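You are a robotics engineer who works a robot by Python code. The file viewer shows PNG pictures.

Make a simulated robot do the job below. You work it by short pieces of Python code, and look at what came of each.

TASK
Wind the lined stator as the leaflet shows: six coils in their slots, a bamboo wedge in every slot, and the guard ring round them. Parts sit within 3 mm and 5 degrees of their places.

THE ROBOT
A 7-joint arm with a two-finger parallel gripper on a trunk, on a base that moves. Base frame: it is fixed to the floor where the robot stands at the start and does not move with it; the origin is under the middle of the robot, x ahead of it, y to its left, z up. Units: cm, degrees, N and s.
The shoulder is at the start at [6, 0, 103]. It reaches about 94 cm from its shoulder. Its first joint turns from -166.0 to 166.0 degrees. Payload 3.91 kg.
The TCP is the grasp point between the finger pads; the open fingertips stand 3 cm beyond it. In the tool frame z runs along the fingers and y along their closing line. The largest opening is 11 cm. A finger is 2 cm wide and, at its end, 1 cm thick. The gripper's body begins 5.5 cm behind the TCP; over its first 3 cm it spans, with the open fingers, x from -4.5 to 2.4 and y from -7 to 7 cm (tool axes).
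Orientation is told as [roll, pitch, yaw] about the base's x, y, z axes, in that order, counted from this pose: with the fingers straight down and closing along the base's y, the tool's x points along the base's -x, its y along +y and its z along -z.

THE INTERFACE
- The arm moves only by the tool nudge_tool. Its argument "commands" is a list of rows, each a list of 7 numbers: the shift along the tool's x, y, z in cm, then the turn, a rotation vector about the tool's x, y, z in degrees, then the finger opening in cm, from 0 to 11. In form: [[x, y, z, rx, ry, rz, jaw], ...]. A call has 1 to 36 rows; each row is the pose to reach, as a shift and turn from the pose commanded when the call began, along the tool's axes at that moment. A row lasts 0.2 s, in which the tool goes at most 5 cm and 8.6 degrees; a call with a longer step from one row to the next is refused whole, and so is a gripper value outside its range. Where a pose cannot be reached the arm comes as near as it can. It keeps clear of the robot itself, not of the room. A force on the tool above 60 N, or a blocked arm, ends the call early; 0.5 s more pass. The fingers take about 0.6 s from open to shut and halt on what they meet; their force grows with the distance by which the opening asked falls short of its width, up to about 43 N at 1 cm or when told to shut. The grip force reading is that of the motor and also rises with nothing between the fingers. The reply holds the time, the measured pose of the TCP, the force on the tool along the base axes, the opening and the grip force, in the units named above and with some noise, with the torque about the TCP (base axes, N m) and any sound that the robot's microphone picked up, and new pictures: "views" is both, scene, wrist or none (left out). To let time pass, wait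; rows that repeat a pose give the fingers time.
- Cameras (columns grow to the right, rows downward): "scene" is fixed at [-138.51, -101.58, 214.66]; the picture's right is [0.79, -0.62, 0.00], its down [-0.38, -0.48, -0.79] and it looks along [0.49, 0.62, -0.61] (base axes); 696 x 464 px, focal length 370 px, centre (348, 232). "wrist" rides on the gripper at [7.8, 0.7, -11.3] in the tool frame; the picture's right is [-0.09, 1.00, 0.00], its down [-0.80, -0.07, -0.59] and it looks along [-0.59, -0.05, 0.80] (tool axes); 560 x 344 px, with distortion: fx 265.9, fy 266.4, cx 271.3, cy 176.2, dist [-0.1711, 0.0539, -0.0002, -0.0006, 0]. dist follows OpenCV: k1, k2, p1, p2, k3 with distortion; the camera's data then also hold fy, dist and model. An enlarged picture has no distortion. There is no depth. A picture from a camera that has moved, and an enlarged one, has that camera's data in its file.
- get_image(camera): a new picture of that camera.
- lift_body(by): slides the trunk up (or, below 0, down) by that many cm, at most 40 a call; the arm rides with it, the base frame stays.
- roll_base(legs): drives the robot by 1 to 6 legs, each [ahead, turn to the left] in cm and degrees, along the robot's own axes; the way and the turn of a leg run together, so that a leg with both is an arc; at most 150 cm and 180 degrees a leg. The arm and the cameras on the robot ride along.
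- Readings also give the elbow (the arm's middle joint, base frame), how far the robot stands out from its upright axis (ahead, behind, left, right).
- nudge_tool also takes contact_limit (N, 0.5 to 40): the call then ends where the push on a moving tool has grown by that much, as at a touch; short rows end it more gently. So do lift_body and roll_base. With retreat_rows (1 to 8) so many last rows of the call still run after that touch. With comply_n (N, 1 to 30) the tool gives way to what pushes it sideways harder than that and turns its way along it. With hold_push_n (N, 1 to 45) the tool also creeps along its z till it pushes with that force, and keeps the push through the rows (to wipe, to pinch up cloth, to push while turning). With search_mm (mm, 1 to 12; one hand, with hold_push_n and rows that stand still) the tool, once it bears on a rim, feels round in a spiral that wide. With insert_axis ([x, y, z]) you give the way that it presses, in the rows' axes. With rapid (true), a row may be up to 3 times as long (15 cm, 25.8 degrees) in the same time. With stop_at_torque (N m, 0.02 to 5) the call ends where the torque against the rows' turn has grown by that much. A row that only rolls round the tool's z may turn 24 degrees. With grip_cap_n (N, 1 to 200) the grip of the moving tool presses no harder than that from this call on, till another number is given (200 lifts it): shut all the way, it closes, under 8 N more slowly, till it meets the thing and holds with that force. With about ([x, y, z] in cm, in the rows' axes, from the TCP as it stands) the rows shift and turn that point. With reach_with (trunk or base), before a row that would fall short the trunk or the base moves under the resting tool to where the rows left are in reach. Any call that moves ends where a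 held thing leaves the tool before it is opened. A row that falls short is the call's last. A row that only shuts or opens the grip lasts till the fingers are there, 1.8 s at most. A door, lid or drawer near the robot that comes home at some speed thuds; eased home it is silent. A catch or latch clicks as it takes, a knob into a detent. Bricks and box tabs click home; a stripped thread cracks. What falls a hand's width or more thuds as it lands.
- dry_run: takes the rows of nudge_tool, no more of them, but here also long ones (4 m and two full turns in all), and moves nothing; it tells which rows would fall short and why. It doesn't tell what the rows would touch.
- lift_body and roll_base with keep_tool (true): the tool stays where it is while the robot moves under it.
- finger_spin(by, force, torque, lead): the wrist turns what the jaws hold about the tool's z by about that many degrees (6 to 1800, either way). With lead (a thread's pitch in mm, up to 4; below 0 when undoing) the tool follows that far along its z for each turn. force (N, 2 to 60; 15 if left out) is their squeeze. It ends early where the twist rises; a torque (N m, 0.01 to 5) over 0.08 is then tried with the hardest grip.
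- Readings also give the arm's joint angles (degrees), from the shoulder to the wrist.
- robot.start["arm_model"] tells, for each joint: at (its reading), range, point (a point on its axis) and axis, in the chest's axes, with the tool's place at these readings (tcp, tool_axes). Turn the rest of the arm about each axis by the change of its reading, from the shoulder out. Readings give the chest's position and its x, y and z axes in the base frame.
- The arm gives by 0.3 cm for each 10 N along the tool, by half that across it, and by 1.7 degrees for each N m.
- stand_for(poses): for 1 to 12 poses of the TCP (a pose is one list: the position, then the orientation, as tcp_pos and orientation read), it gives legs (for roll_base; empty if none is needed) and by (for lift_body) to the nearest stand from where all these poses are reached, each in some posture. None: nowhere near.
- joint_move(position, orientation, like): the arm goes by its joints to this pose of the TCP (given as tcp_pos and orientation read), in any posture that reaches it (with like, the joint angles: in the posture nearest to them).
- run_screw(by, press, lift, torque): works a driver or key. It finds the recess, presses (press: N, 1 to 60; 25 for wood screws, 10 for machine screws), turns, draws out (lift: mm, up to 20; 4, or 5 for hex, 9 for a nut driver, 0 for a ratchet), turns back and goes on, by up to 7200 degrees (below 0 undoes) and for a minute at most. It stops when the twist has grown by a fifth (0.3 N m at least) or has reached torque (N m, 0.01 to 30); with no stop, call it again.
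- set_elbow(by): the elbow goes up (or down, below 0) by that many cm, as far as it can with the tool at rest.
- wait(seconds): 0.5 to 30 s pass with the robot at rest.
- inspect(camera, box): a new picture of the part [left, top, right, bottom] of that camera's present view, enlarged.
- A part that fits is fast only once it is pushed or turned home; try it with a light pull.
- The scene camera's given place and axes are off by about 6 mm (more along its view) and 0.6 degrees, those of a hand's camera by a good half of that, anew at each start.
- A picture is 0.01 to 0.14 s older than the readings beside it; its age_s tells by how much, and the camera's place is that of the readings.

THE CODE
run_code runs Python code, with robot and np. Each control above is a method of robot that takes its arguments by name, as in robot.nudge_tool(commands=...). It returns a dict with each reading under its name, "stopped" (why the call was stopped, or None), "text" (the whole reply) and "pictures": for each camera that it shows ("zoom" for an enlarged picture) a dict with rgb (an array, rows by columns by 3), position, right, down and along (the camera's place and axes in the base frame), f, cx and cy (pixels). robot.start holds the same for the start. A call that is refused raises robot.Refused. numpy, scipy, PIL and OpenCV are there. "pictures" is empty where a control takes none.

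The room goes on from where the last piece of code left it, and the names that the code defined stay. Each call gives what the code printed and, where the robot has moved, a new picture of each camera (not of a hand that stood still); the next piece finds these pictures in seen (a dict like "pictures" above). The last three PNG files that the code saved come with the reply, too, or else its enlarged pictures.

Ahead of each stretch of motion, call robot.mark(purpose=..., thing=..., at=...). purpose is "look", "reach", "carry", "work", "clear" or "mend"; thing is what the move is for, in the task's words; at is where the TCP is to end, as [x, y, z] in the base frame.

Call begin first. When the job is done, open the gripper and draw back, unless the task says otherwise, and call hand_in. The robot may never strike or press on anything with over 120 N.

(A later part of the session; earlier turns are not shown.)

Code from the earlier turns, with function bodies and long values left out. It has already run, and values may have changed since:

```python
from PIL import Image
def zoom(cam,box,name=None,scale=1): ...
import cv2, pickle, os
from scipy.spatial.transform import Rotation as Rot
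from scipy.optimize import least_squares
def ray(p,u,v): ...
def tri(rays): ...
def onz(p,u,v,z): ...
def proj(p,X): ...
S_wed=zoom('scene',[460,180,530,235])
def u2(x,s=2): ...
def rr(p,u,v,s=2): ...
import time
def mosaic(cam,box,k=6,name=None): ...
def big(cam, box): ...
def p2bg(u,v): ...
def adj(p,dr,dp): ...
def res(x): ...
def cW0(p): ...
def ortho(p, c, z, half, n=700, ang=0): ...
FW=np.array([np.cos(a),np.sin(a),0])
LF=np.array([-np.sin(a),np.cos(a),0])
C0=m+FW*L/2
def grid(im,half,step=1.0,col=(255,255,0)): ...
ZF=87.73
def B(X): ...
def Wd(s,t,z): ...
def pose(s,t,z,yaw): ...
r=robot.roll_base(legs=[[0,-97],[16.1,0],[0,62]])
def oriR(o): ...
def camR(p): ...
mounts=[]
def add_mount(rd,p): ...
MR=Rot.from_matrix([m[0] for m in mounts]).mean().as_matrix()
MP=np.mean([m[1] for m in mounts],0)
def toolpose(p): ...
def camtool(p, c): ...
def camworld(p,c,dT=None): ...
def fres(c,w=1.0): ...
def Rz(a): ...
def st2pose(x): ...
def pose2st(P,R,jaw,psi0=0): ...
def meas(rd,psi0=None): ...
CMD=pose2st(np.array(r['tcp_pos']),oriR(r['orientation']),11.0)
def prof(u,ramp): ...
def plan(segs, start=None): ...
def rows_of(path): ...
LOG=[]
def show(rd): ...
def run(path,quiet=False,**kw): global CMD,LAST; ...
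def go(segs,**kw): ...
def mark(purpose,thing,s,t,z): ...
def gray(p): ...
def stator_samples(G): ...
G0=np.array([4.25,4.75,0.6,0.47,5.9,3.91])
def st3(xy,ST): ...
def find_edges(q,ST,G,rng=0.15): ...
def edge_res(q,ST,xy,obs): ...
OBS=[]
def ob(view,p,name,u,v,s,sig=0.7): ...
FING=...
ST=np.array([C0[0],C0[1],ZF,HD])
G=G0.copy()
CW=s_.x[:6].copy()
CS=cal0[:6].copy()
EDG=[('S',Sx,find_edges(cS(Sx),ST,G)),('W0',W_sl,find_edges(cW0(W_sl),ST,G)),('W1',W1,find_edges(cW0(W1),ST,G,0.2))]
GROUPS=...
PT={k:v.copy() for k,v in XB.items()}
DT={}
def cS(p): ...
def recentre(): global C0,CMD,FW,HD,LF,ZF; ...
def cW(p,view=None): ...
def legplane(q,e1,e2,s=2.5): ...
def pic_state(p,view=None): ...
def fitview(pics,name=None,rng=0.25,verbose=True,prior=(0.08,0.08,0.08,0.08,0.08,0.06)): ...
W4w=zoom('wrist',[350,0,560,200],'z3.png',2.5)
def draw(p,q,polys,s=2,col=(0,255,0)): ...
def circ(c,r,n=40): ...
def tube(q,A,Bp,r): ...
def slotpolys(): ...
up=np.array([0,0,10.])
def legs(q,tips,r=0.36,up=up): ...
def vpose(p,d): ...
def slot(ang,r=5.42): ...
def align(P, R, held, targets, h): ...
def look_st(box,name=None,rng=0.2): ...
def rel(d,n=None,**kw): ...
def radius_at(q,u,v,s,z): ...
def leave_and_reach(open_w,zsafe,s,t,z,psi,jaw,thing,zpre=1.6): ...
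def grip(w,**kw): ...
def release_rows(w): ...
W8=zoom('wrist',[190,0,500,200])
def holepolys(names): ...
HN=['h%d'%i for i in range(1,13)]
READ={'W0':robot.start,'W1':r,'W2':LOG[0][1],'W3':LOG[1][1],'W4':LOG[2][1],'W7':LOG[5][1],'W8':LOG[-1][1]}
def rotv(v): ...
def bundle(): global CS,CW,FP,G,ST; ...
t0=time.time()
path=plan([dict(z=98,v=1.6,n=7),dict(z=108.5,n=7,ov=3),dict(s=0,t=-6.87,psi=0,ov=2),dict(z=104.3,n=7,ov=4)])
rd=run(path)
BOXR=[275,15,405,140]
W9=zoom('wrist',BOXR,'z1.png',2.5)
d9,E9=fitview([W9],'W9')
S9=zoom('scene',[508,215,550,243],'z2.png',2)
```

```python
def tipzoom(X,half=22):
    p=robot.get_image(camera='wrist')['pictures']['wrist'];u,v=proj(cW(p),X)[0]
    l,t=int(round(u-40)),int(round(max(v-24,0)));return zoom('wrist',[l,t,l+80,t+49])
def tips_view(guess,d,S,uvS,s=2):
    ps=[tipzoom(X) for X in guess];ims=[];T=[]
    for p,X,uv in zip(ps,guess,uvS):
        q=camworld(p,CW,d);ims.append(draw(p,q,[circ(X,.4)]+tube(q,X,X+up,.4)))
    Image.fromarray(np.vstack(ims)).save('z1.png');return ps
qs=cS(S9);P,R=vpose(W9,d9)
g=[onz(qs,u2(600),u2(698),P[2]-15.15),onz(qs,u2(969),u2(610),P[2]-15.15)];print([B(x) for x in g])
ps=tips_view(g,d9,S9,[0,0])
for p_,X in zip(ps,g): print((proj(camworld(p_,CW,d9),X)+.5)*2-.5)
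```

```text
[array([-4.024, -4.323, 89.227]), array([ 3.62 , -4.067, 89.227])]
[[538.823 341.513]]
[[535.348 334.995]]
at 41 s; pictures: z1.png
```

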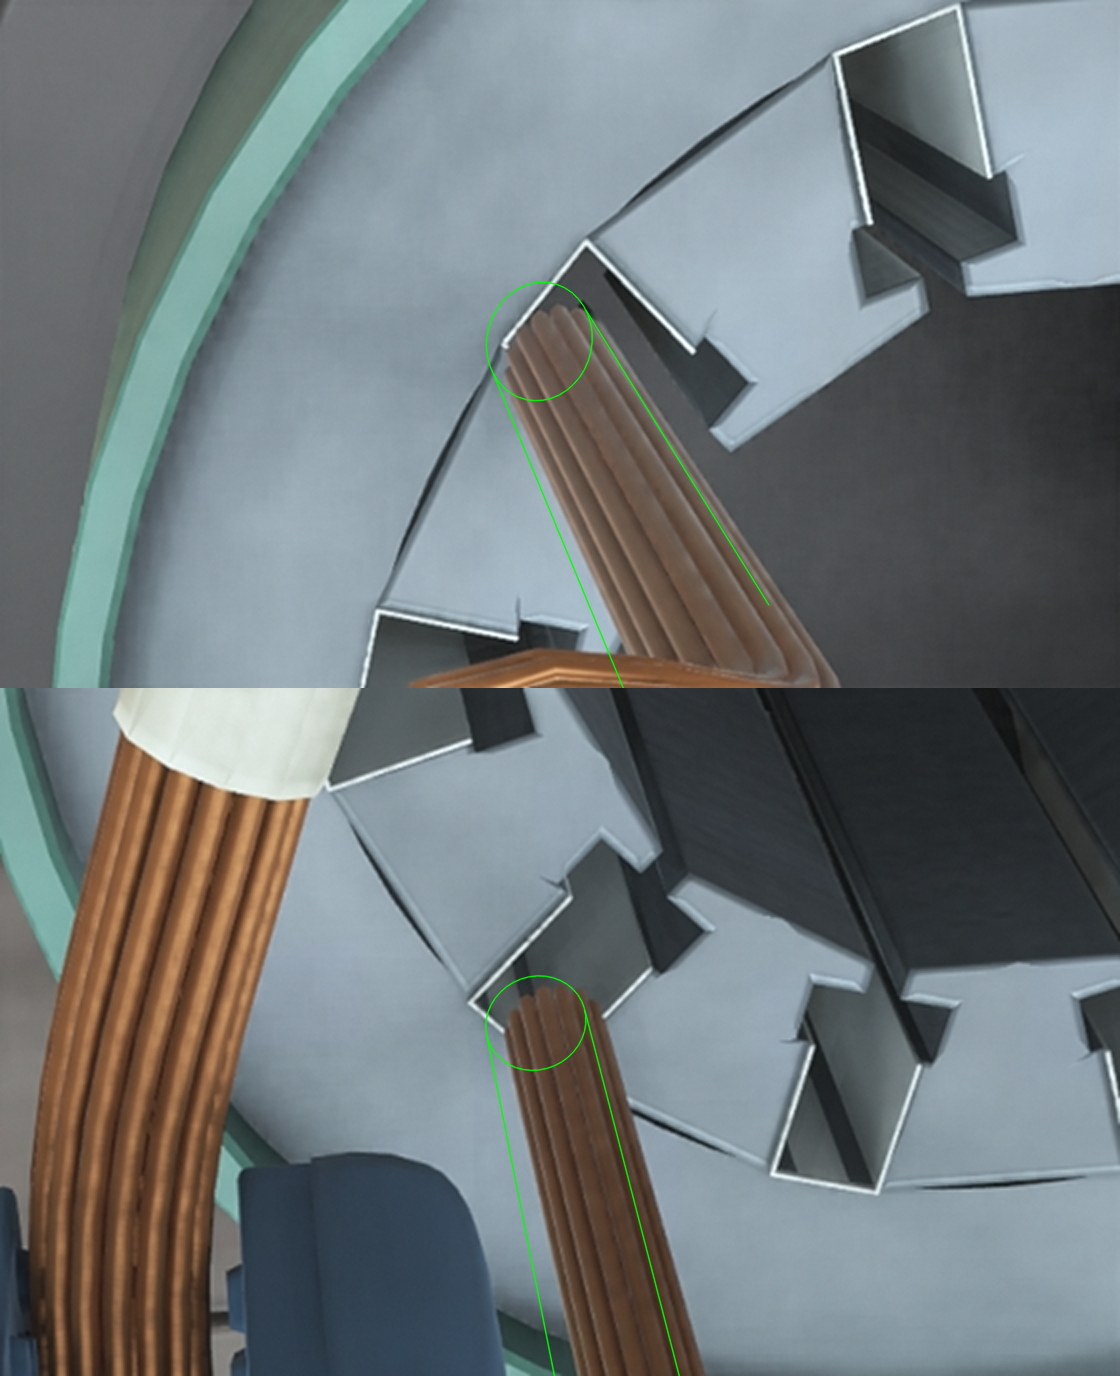

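```python
def fit_coil(tipobs,silobs,span,g):
    # tipobs: (cam, leg, u, v, s, sigma) ; silobs: (cam, leg, u, v, s, sigma): points on a leg's outline
    def model(x):
        R=Rot.from_rotvec(np.radians(x[3:6])).as_matrix();e=(g[1]-g[0])*[1,1,0];e=R@e/np.linalg.norm(e);return [x[:3]-e*span/2,x[:3]+e*span/2],R@[0,0,1.]
    def f(x):
        T,a=model(x);r=[]
        for q,i,u,v,s,sg in tipobs: r+=list((proj(q,T[i])[0]-[u2(u,s),u2(v,s)])/sg)
        for q,i,u,v,s,sg in silobs:
            o,d=ray(q,u2(u,s),u2(v,s));n=np.cross(d,a);n/=np.linalg.norm(n);r.append((abs((T[i]-o)@n)-x[6])*q['f']/np.linalg.norm(T[i]+4*a-o)/sg)
        return np.array(r+[(x[6]-0.4)/0.02])
    so=least_squares(f,np.r_[np.mean(g,0),0,0,0,0.4]);T,a=model(so.x)
    print('tips',B(T[0]),B(T[1]),'lean(s,t) deg',np.degrees([a@FW,a@LF]),'r',so.x[6].round(3),'res',so.fun.round(1));return np.array(T),a
qa,qb=[camworld(p_,CW,d9) for p_ in ps]
T,ax=fit_coil([(qa,0,557,364,2,1.5),(qb,1,555,345,2,1.5),(qs,0,600,698,2,2),(qs,1,969,610,2,2)],
 [(qa,0,510,388,2,1.5),(qa,0,625,650,2,1.5),(qa,0,606,333,2,1.5),(qa,0,790,612,2,1.5),(qb,1,508,360,2,1.5),(qb,1,577,686,2,1.5),(qb,1,606,340,2,1.5),(qb,1,704,686,2,1.5),
  (qs,0,579,685,2,1.5),(qs,0,777,165,2,1.5),(qs,0,632,690,2,1.5),(qs,0,815,215,2,1.5),(qs,1,947,598,2,1.5),(qs,1,1101,205,2,1.5),(qs,1,997,605,2,1.5),(qs,1,1146,228,2,1.5)],7.665,g)
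Image.fromarray(np.vstack([draw(p_,q_,[circ(X,.4)]+tube(q_,X,X+10*ax,.4)) for p_,q_,X in zip(ps,(qa,qb),T)])).save('z1.png')
Image.fromarray(draw(S9,qs,legs(qs,T,.4,10*ax))).save('z2.png')
HELD=(T-P)@R;HAX=R.T@ax;print(HELD,HAX)
```

```text
tips [-3.844 -4.17  89.061] [ 3.815 -3.888 89.023] lean(s,t) deg [0.272 0.307] r 0.403 res [ 0.2 -0.4  0.2  0.4  0.2  0.1 -0.2  0.3 -0.4  0.2  0.1  0.8 -0.3  0.5 -0.2  0.3 -0.4 -0.9  0.2  0.8 -0.5  0.1 -0.3 -0.9  0.1]
[[ 3.75   2.809 15.341]
 [-3.911  3.047 15.328]] [ 0.002  0.005 -1.   ]
at 41 s; pictures: z1.png, z2.png
```

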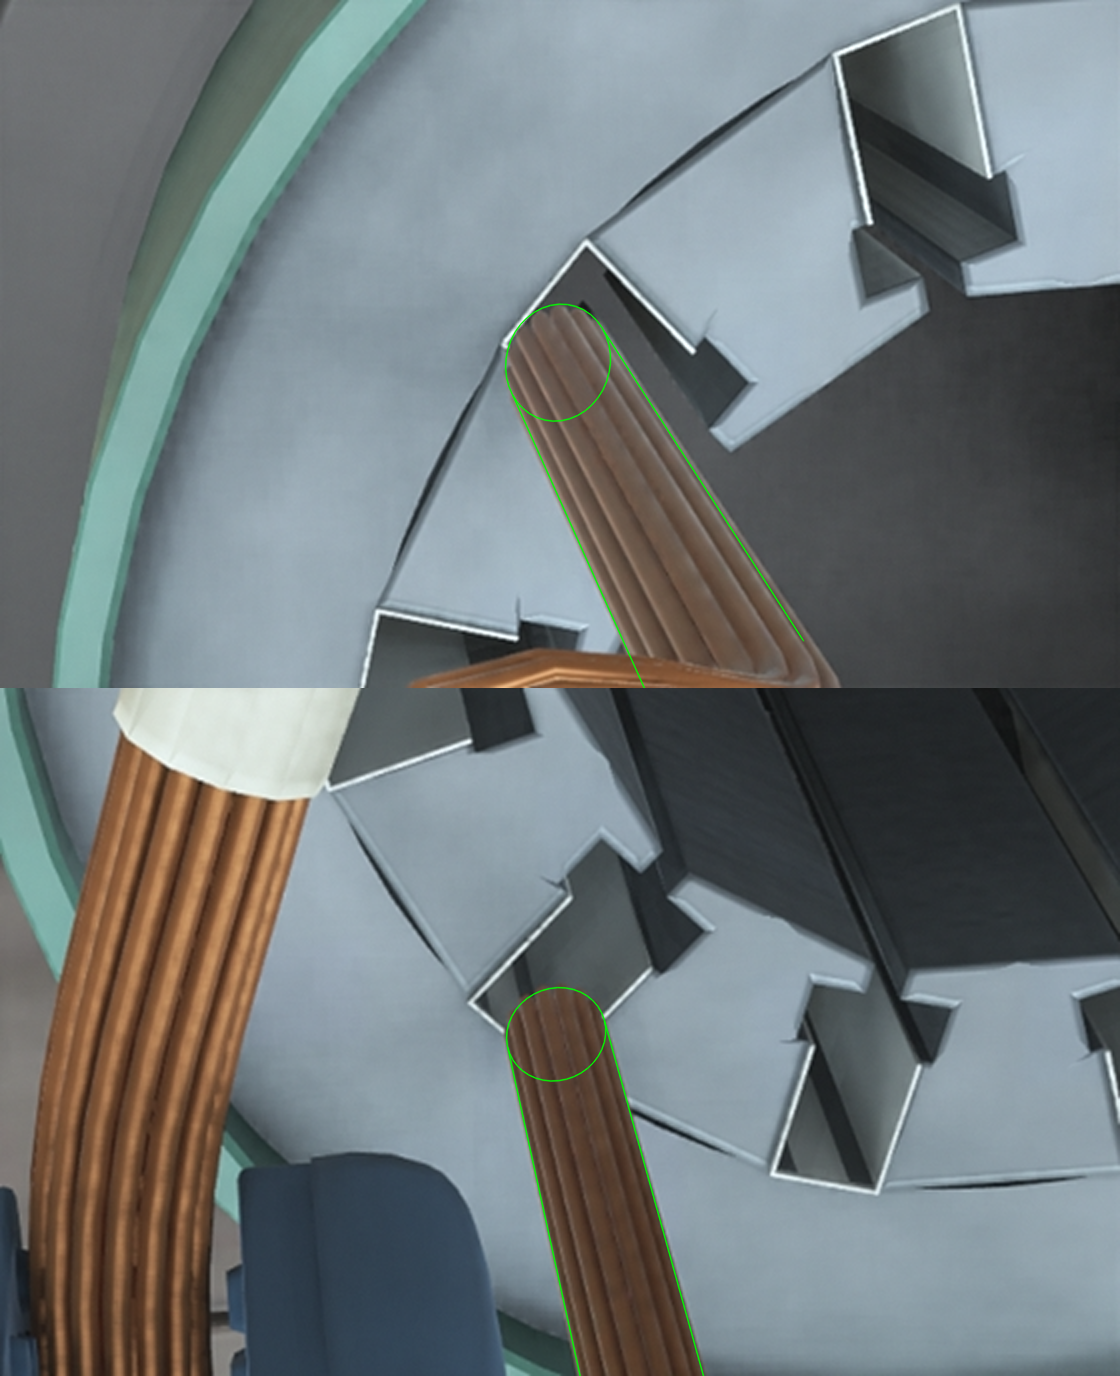

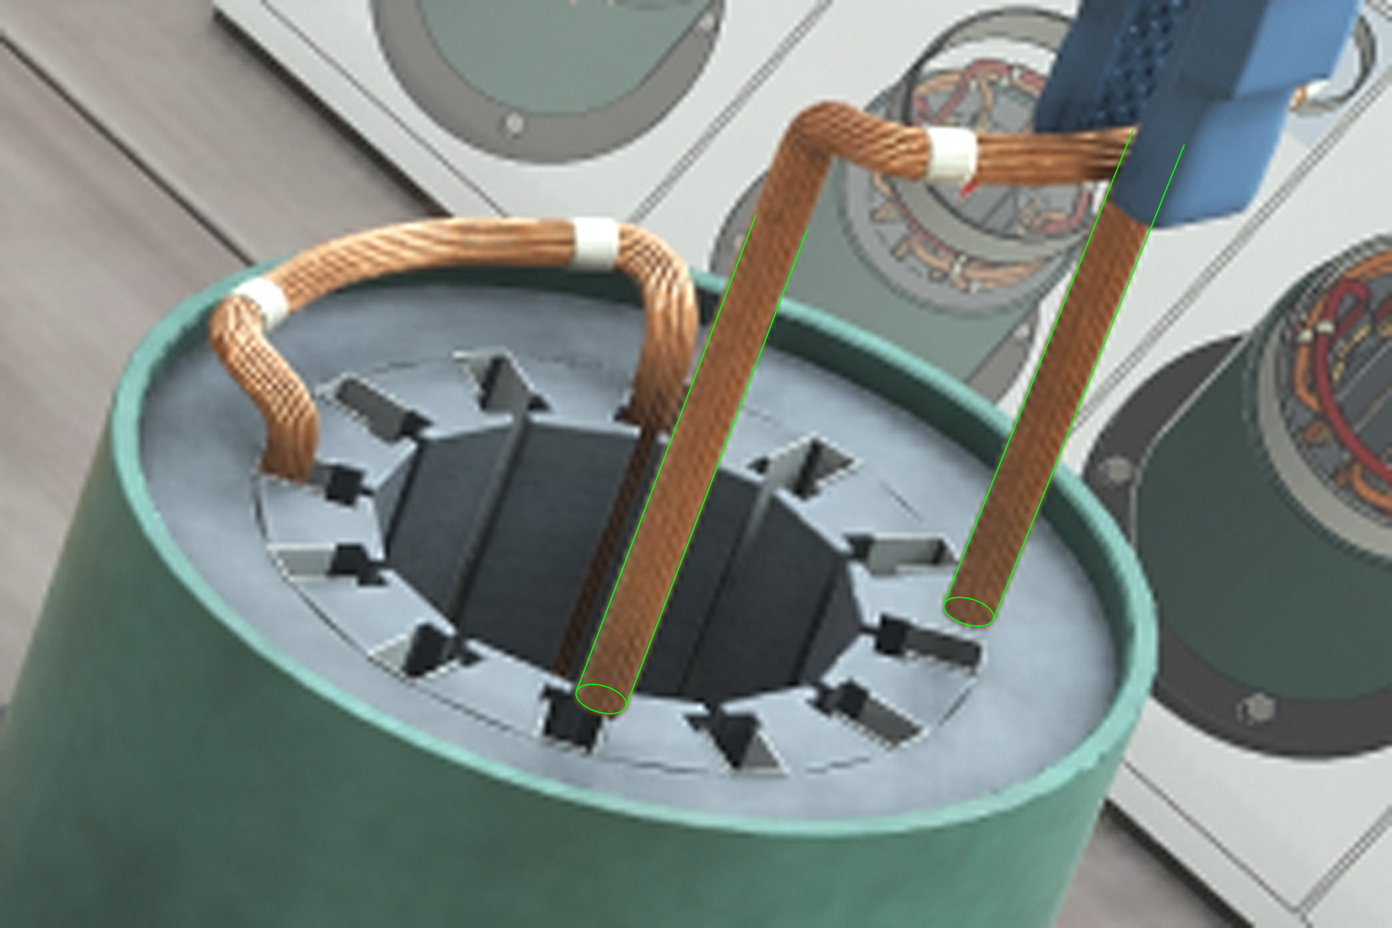

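```python
TG=np.array([slot(225),slot(315)])
def ins_path(P,R,held,hax,TG,depths,blend=(0.8,4.0),yawdir=None):
    # rows that take the held tips down the targets' verticals, straightening the part on the way in
    T=P+held@R.T;s0=pose2st(P,R,CMD[6],CMD[3])
    d=(T[1]-T[0]);e=TG[1]-TG[0]
    dpsi=(np.degrees(np.arctan2(e[1],e[0])-np.arctan2(d[1],d[0]))+180)%360-180
    R1=Rz(dpsi)@R;a=R1@hax;rv=np.cross(a,[0,0,1.]);out=[]
    for h in depths:
        w=np.clip((h-blend[0])/(blend[1]-blend[0]),0,1);R2=Rot.from_rotvec(rv*w).as_matrix()@R1
        P2=np.mean(TG,0)-[0,0,h]-(held@R2.T).mean(0)
        out.append(CMD+pose2st(P2,R2,CMD[6],CMD[3])-s0)
    return np.array(out)
def tang(P,R,held,TG):
    T=P+held@R.T;o=[]
    for X,Y in zip(T,TG):
        er=(Y-C0)*[1,1,0];er/=np.linalg.norm(er);et=np.cross([0,0,1],er);o.append([(X-Y)@er,(X-Y)@et,X[2]-ZF])
    return np.array(o)
d=align(P,R,HELD,TG,0.4);print(d)
rd=go([rel(d,3)])
p,dd,P,R=look_st(BOXR);print(tang(P,R,HELD,TG),align(P,R,HELD,TG,0.4),'lean',np.degrees([(R@HAX)@FW,(R@HAX)@LF]))
```

```text
[-0.094  0.197 -0.565 -2.113  0.    -0.     0.   ]
t 42.4 stopped None | cmd [ -0.09  -6.67 103.73  -2.11   0.    -0.     0.  ] | meas [ -0.09  -6.91 103.82  -2.1    0.1    0.2    0.89] | F(s,t,z) [-0.6 -0.3 -1.1] T [-0.01, 0.05, 0.0] grip 42.9
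    ["joints allow a turn about the tool's z of: [180.0, -170.0]"]
fitview [ 0.042 -0.008  0.002 -0.001  0.095  0.002] n [272] rms 0.24
tool [ -0.1    -6.778 103.866  -2.108   0.125   0.247   0.   ] tips [array([-3.812, -3.864, 88.535]), array([ 3.853, -3.908, 88.515])]
[[ 0.008  0.037  0.458]
 [ 0.068 -0.039  0.438]] [-0.004  0.053 -0.048  0.325  0.     0.     0.   ] lean [0.155 0.426]
at 42 s; pictures: scene, wrist, 097_zoom.png
```

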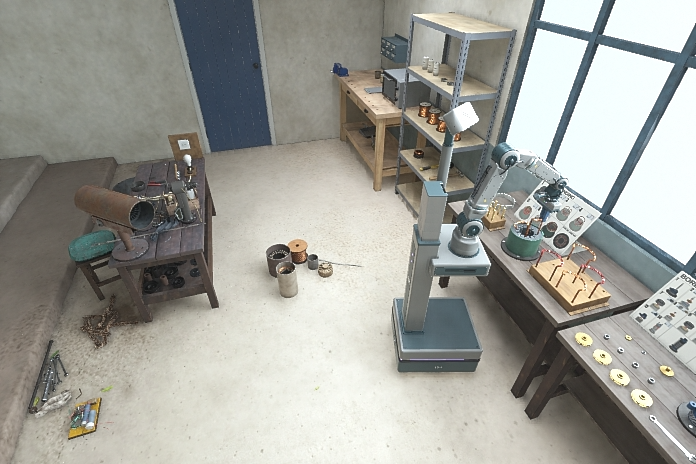

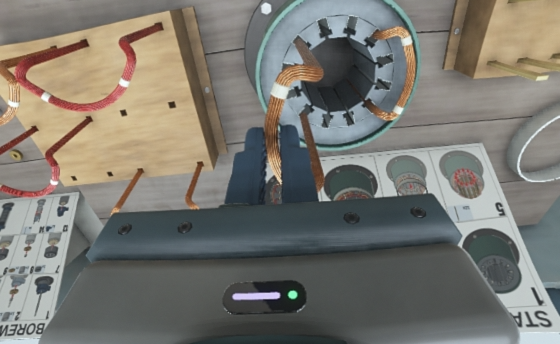

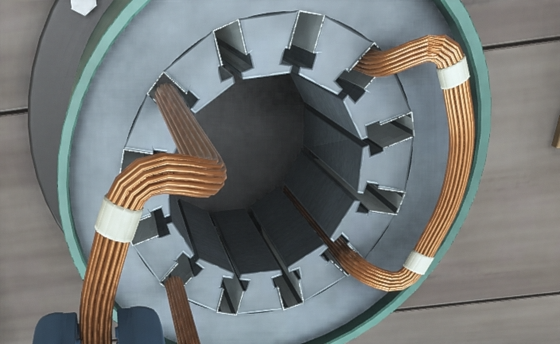

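```python
DEP=np.r_[-0.33,-0.2,-0.02,0.2,0.5,np.arange(0.95,10.5,0.5),10.75,10.95,11.1,11.2]
rd=run(ins_path(P,R,HELD,HAX,TG,DEP),contact_limit=4)
BOXR2=[270,40,470,200]
p,dd,P,R=look_st(BOXR2);print(tang(P,R,HELD,TG))
Image.fromarray(draw(p,camworld(p,CW,dd),slotpolys(),2.5)).save('z1.png')
```

```text
t 48.8 stopped stopped in row 29: the force on the tool changed by as much as was asked; the commanded pose now lies on the row's line, as far along as the tool got | cmd [-0.18 -6.81 92.36 -1.7  -0.5   0.1   0.  ] | meas [-0.18 -6.81 92.36 -1.7  -0.5   0.1   0.89] | F(s,t,z) [ 0.6 -0.2  0.2] T [-0.01, -0.02, -0.01] grip 43.4
    ["joints allow a turn about the tool's z of: [240.0, -220.0]", "stopped in row 29: the force on the tool changed by as much as was asked; the commanded pose now lies on the row's line, as far along as the tool got"]
fitview [-0.029 -0.003  0.085  0.065  0.006 -0.06 ] n [279] rms 0.37
tool [-0.194 -6.858 92.459 -1.7   -0.393  0.144  0.   ] tips [array([-3.895, -3.833, 77.147]), array([ 3.77 , -3.822, 77.142])]
[[  0.044  -0.044 -10.93 ]
 [ -0.052  -0.036 -10.935]]
at 49 s; pictures: scene, wrist, z1.png
```

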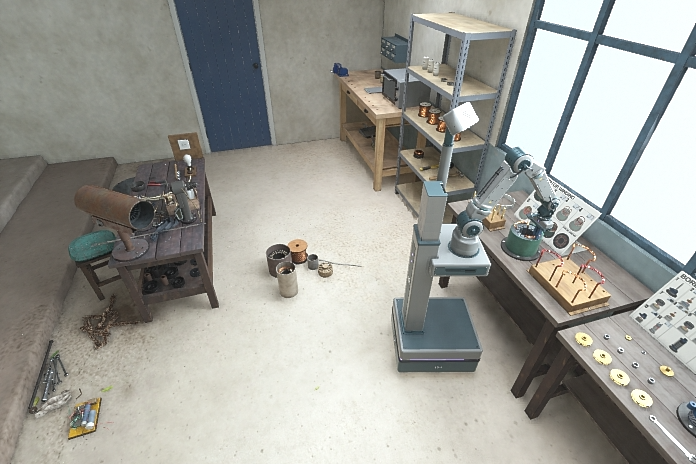

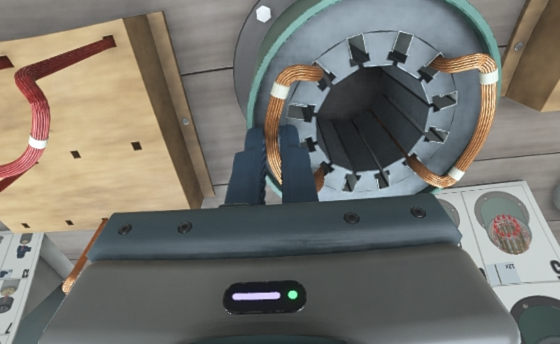

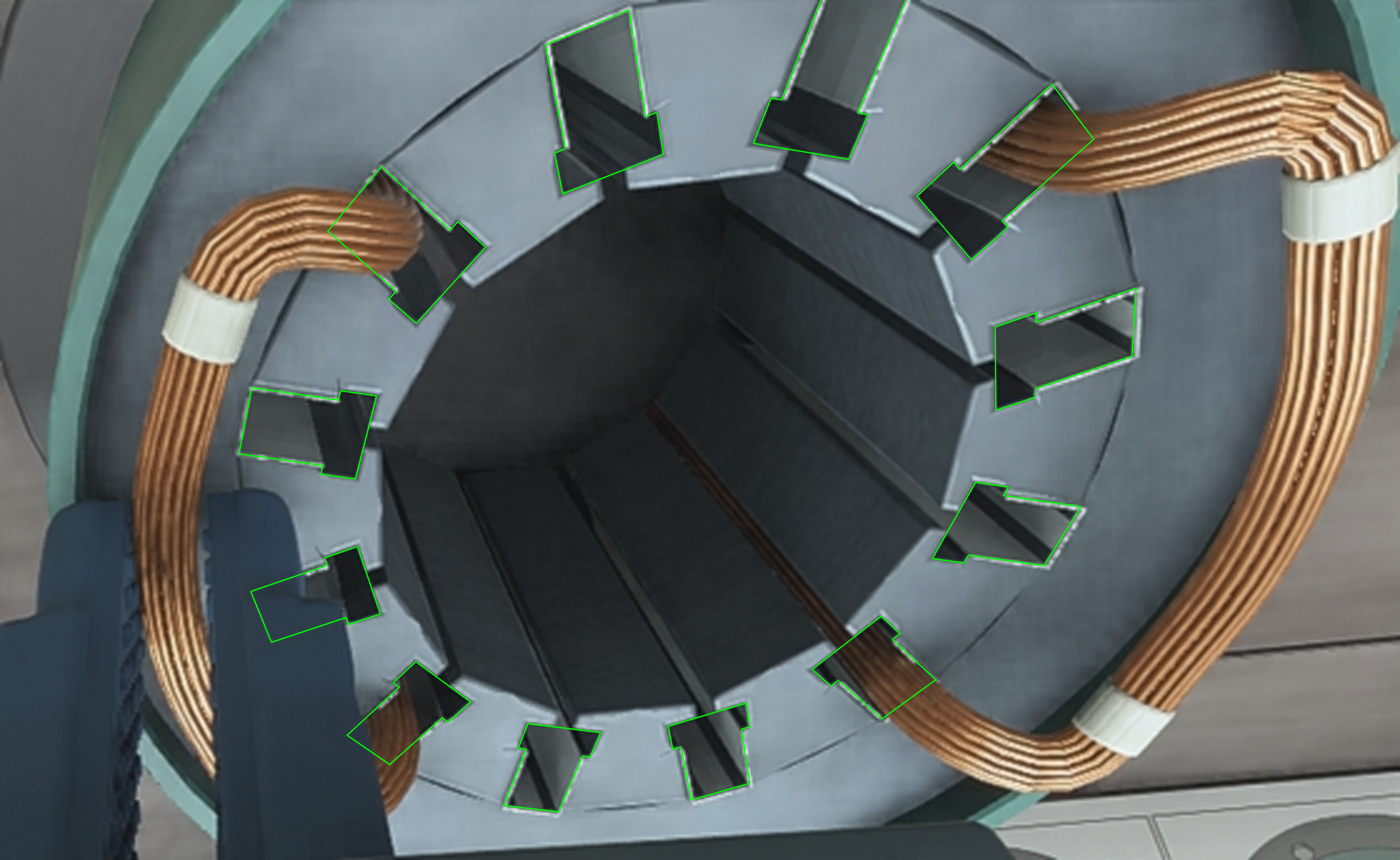

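```python
CMD[:6]=0.5*(CMD+pose2st(P,R,0,0))[:6]
mark('clear','second small orange coil (right)',0,-6.9,99)
grip(2.0,quiet=True)
mark('reach','large orange coil',18.51,-25.02,92.95)
path=plan([dict(z=99,n=6),dict(s=18.51,t=-25.02,psi=-90,a=0,b=0,jaw=3.2,ov=3),dict(z=95.5,n=6,ov=4)])
rd=run(path)
def rackview(box):
    p=zoom('wrist',box);print('picture',pic_state(p));Image.fromarray(draw(p,cW(p),holepolys(HN),2.5)).save('z1.png');return p
W10=rackview([60,0,370,200])
```

```text
t 53.7 stopped None | cmd [ 18.51 -25.02  95.5  -90.     0.     0.     3.2 ] | meas [ 18.58 -24.89  95.55 -89.9   -0.1    0.1    3.15] | F(s,t,z) [-0.5  0.1 -0.5] T [-0.02, 0.03, 0.01] grip 0.0
    ["joints allow a turn about the tool's z of: [130.0, -260.0]"]
picture [ 18.633 -24.974  95.683 -89.826   0.108   0.096   3.2  ]
at 54 s; pictures: scene, wrist, z1.png
```

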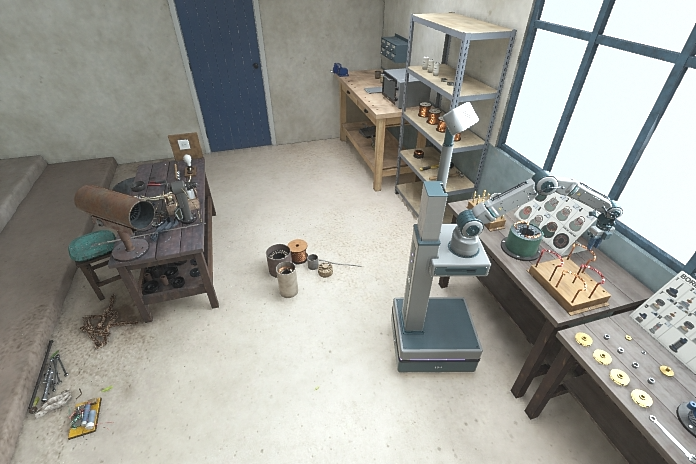

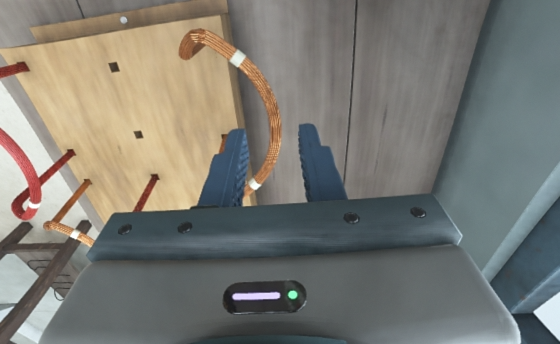

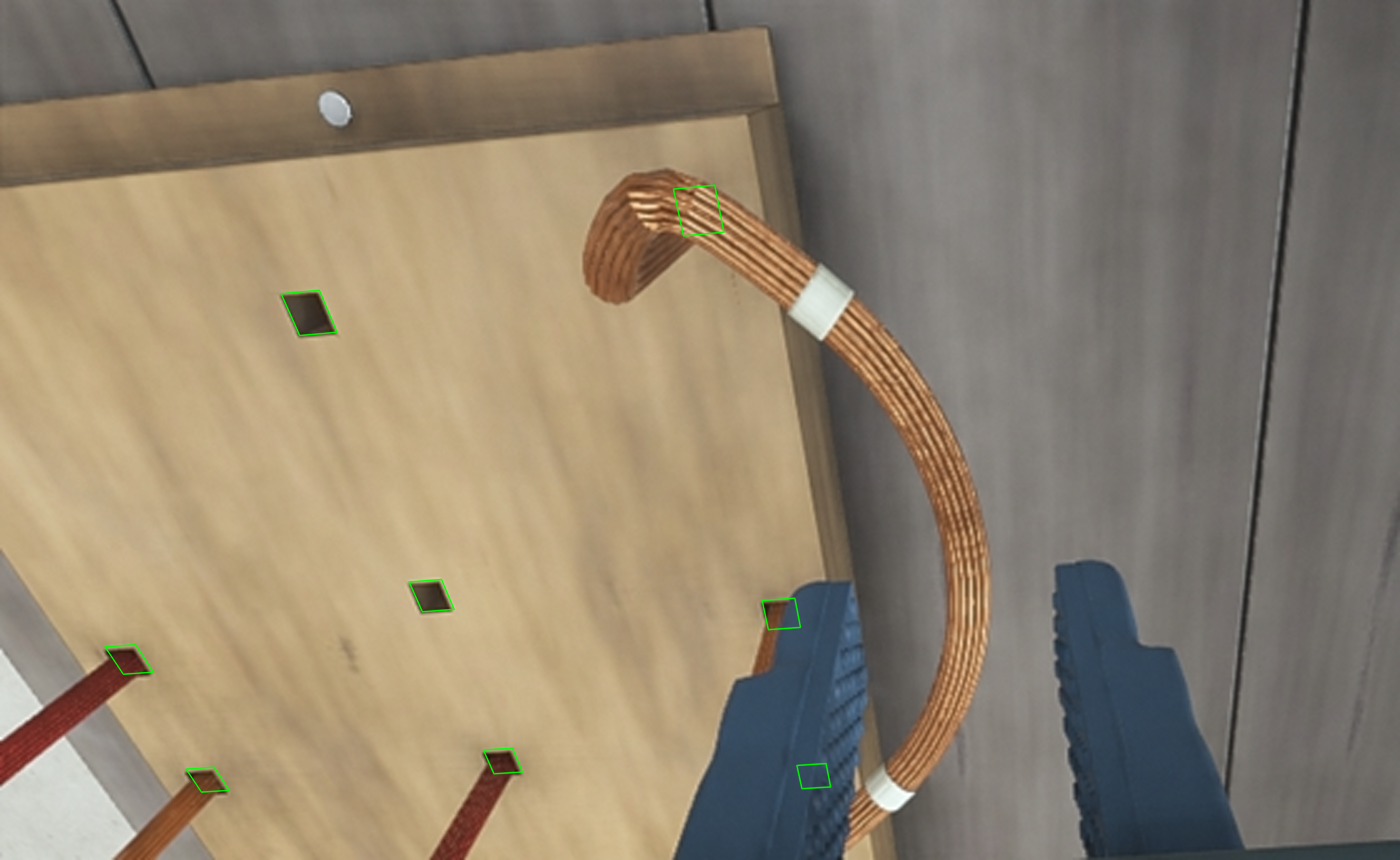

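```python
def sync(p,w=0.5): CMD[:6]=(w*pic_state(p)+(1-w)*meas(LAST))[:6]
def pick_coil(s,t,z,psi,thing):
    mark('reach',thing,s,t,z)
    run(plan([dict(s=s,t=t,psi=psi,a=0,b=0,n=3),dict(z=z,n=4,ov=3)]),quiet=True)
    rd=grip(0);assert 0.75<rd['width']<1.05
sync(W10,0.6);CMD[4:6]=0
pick_coil(18.51,-25.02,92.92,-90,'large orange coil')
mark('carry','large orange coil (left)',0,6.9,93.5)
path=plan([dict(z=99.2,v=1.6,n=7),dict(z=110,n=7,ov=3),dict(s=0,t=6.87,psi=0,ov=2),dict(z=105.6,n=7,ov=3)])
print(robot.dry_run(commands=rows_of(path))['text'],len(path))
rd=run(path)
BOXL=[150,15,280,140]
W11=zoom('wrist',BOXL,'z3.png',2.5);d11,E=fitview([W11],'W11');print(pic_state(W11,'W11'))
S11=zoom('scene',[506,209,557,243],'z2.png',2)
P,R=vpose(W11,d11)
g=[P+R@np.array([5.23,-5.47,16.45]),P+R@np.array([-5.23,-5.47,16.45])];print([B(x) for x in g])
ps=tips_view(g,d11,S11,[0,0]);qs=cS(S11)
for p_,X in zip(ps,g): print((proj(camworld(p_,CW,d11),X)+.5)*2-.5,(proj(qs,X)+.5)*2-.5)
```

```text
t 55.6 stopped None | cmd [ 18.51 -25.02  92.92 -90.     0.     0.     0.  ] | meas [ 18.59 -25.03  92.68 -90.1    0.1    0.1    0.9 ] | F(s,t,z) [ 0.1 -0.1 -0.1] T [-0.01, 0.0, -0.13] grip 43.6
    ['mean force: [-0.05, -0.06, 0.09]', "joints allow a turn about the tool's z of: [130.0, -270.0]"]
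every row is in reach 28
t 61.4 stopped None | cmd [  0.     6.87 105.6    0.     0.     0.     0.  ] | meas [  0.12   6.94 105.38  -0.1   -0.2    0.1    0.89] | F(s,t,z) [-0.3 -0.9 -1.6] T [0.01, -0.04, -0.04] grip 43.0
    ["joints allow a turn about the tool's z of: [160.0, -190.0]"]
fitview [-0.04  -0.005  0.049  0.056 -0.101  0.012] n [221] rms 0.27
[  0.087   6.919 105.428  -0.133  -0.085   0.111   0.   ]
[array([-5.187,  1.486, 88.98 ]), array([ 5.273,  1.461, 88.96 ])]
[[586.227 336.556]] [[308.766 594.52 ]]
[[581.213 336.222]] [[743.916 507.462]]
at 61 s; pictures: scene, wrist, z3.png, z2.png, z1.png
```

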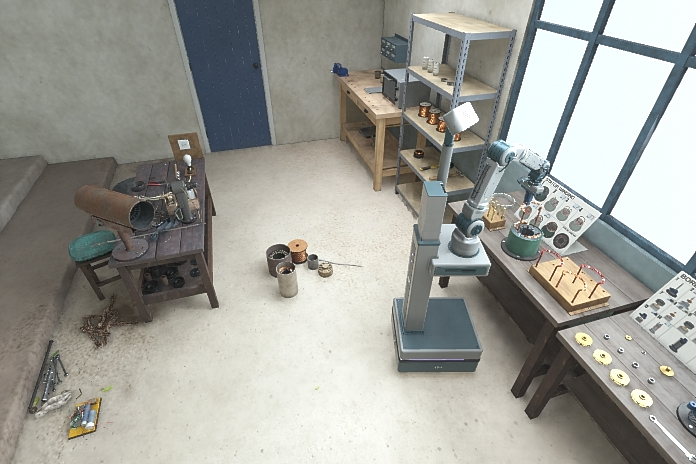

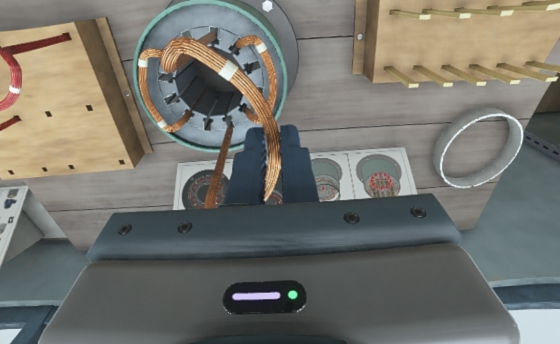

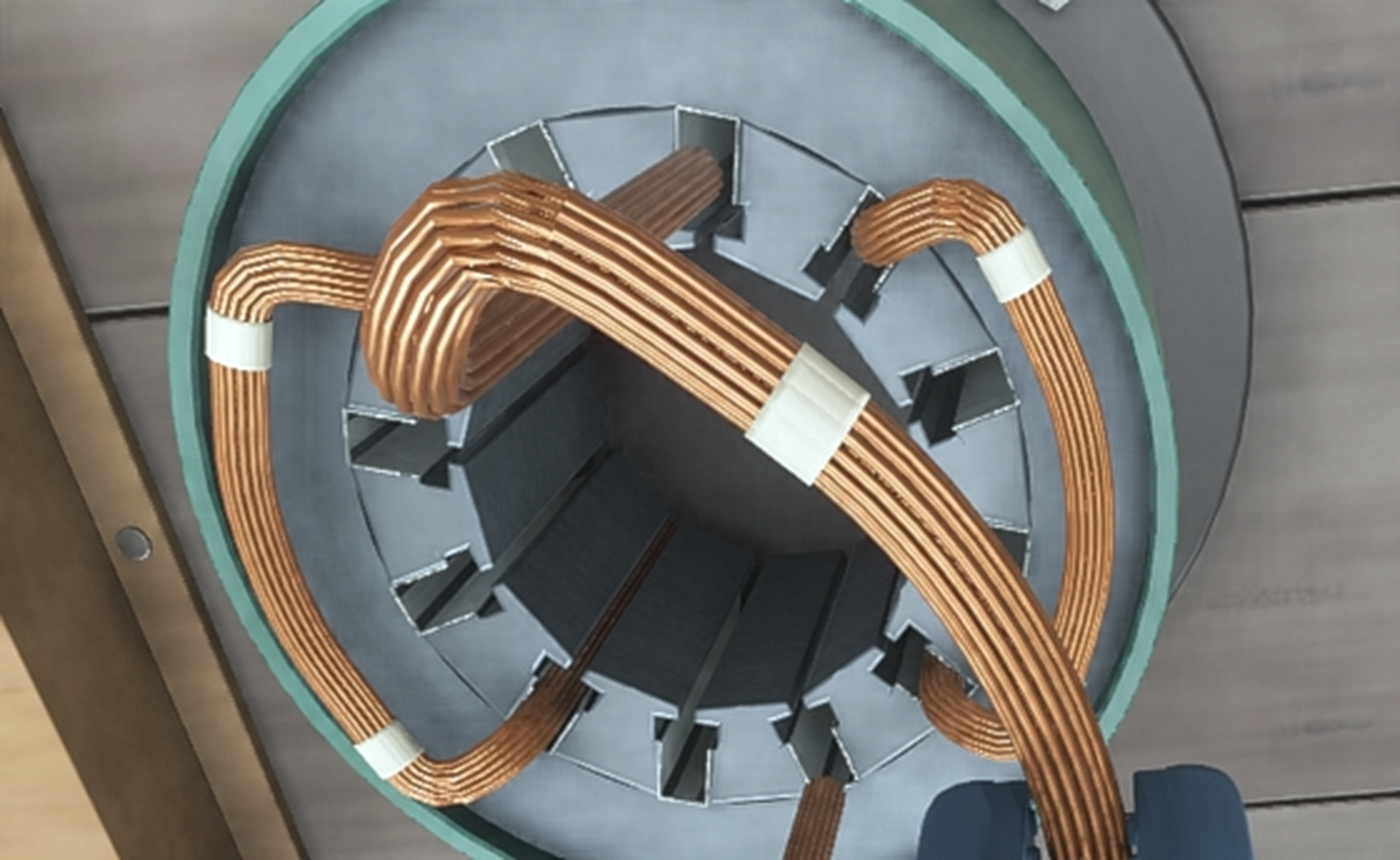

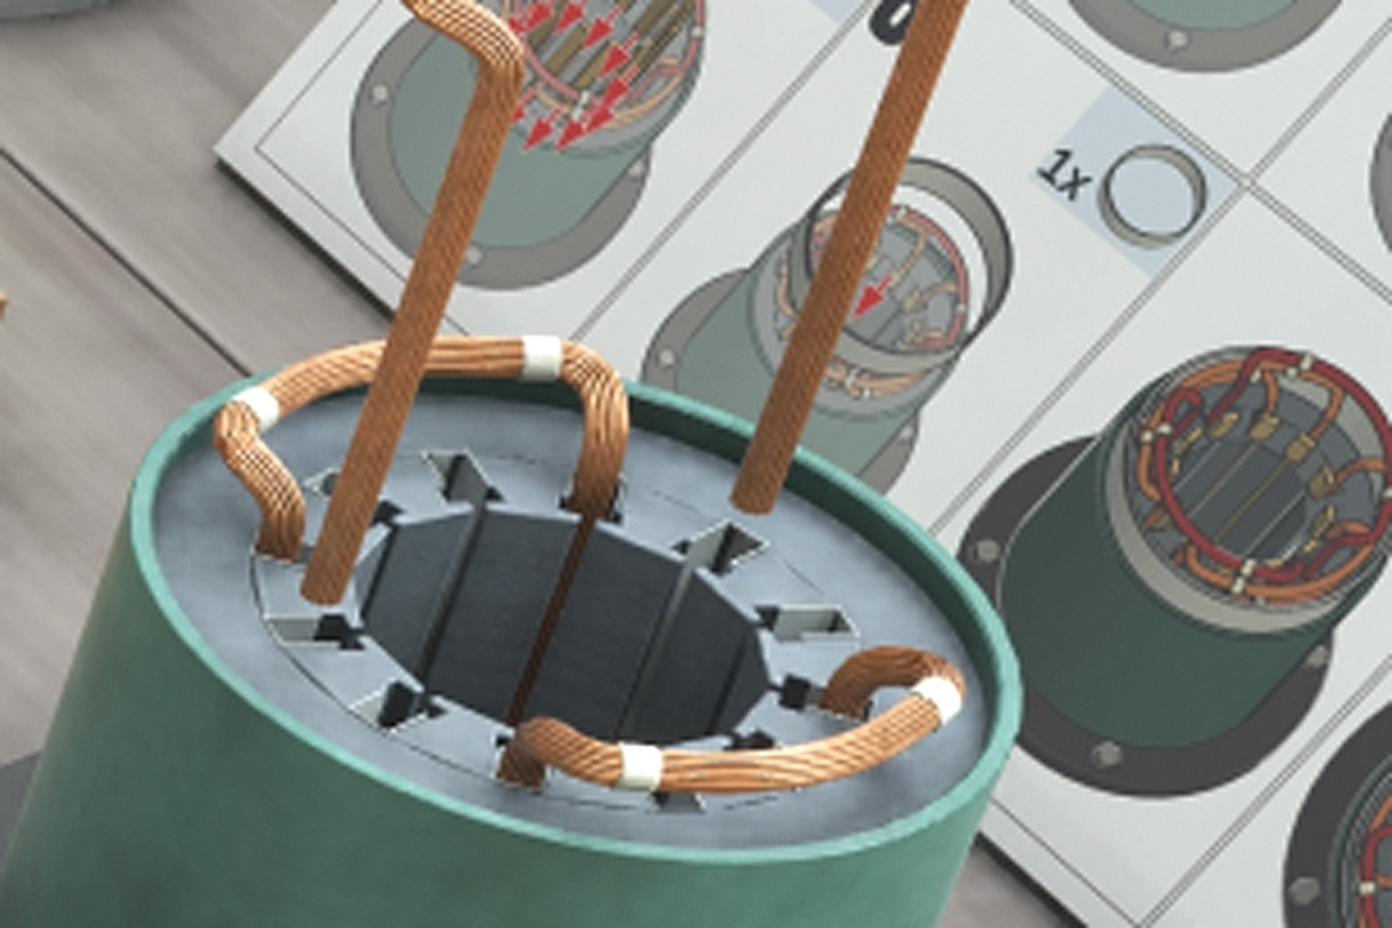

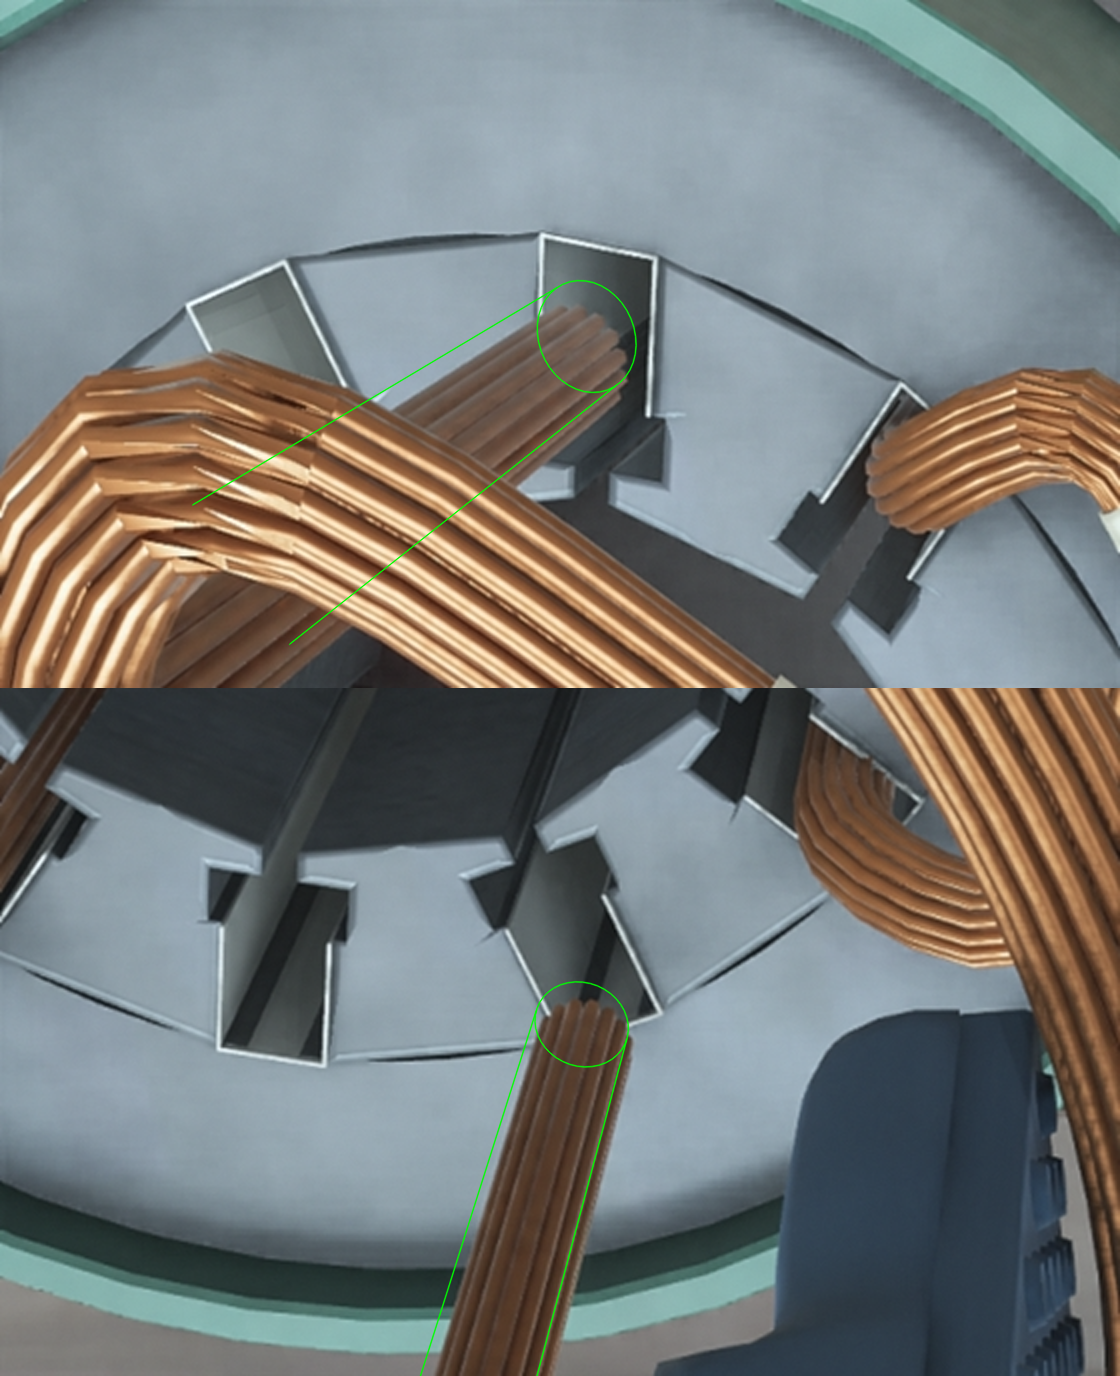

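```python
qa,qb=[camworld(p_,CW,d11) for p_ in ps]
def coilfit(tw,ts,sw,ss,span):
    global T,ax,HELD,HAX
    Q=[qa,qb]
    T,ax=fit_coil([(Q[i],i,*tw[i],2,1.5) for i in(0,1) if tw[i]]+[(qs,i,*ts[i],2,2) for i in(0,1) if ts[i]],[(Q[i],i,u,v,2,1.5) for i in(0,1) for u,v in sw[i]]+[(qs,i,u,v,2,1.5) for i in(0,1) for u,v in ss[i]],span,g)
    HELD=(T-P)@R;HAX=R.T@ax;print(HELD,HAX)
    Image.fromarray(np.vstack([draw(p_,q_,[circ(X,.4)]+tube(q_,X,X+10*ax,.4)) for p_,q_,X in zip(ps,Q,T)])).save('z1.png')
coilfit([(577,361),(585,354)],[(320,591),(750,500)],[[(550,312),(400,406),(612,406),(520,481),(300,655)],[(538,345),(437,686),(630,370),(556,686)]],[[(302,582),(480,80),(342,590),(512,125)],[(732,492),(918,10),(772,503),(962,10)]],10.46)
TG=np.array([slot(165),slot(15)])
d=align(P,R,HELD,TG,0.4);print(d)
if np.abs(d[:2]).max()<0.5 and abs(d[3])<3:
    rd=go([rel(d,3)])
    p,dd,P,R=look_st(BOXL);print(tang(P,R,HELD,TG),align(P,R,HELD,TG,0.4),'lean',np.degrees([(R@HAX)@FW,(R@HAX)@LF]))
```

```text
tips [-5.03   1.38  89.041] [ 5.43   1.489 89.035] lean(s,t) deg [0.036 0.153] r 0.398 res [-0.2 -0.1  0.5  0.8 -0.1  0.7  0.2  0.6 -0.5 -0.3  0.5  0.2 -1.2  0.9 -0.1 -0.5  1.5 -0.3 -0.4 -0.3  0.7 -0.2 -0.4 -0.2 -0.5 -0.1]
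[[ 5.072 -5.575 16.388]
 [-5.387 -5.442 16.375]] [ 0.001  0.004 -1.   ]
[-0.143 -0.031 -0.561 -0.593  0.     0.     0.   ]
t 62.3 stopped None | cmd [ -0.14   6.84 105.04  -0.59   0.     0.     0.  ] | meas [ -0.08   6.85 104.79  -0.6   -0.4    0.1    0.89] | F(s,t,z) [-0.3 -0.4 -1.7] T [0.04, -0.04, -0.01] grip 42.9
    ["joints allow a turn about the tool's z of: [160.0, -190.0]"]
fitview [-0.019 -0.022  0.026  0.092 -0.045  0.015] n [199] rms 0.27
tool [ -0.068   6.921 104.906  -0.643  -0.157   0.135   0.   ] tips [array([-5.241,  1.448, 88.515]), array([ 5.219,  1.464, 88.504])]
[[ 0.017 -0.042  0.438]
 [-0.     0.063  0.427]] [ 0.019 -0.053 -0.032 -0.084  0.     0.     0.   ] lean [0.06 0.08]
at 62 s; pictures: scene, wrist, z1.png
```

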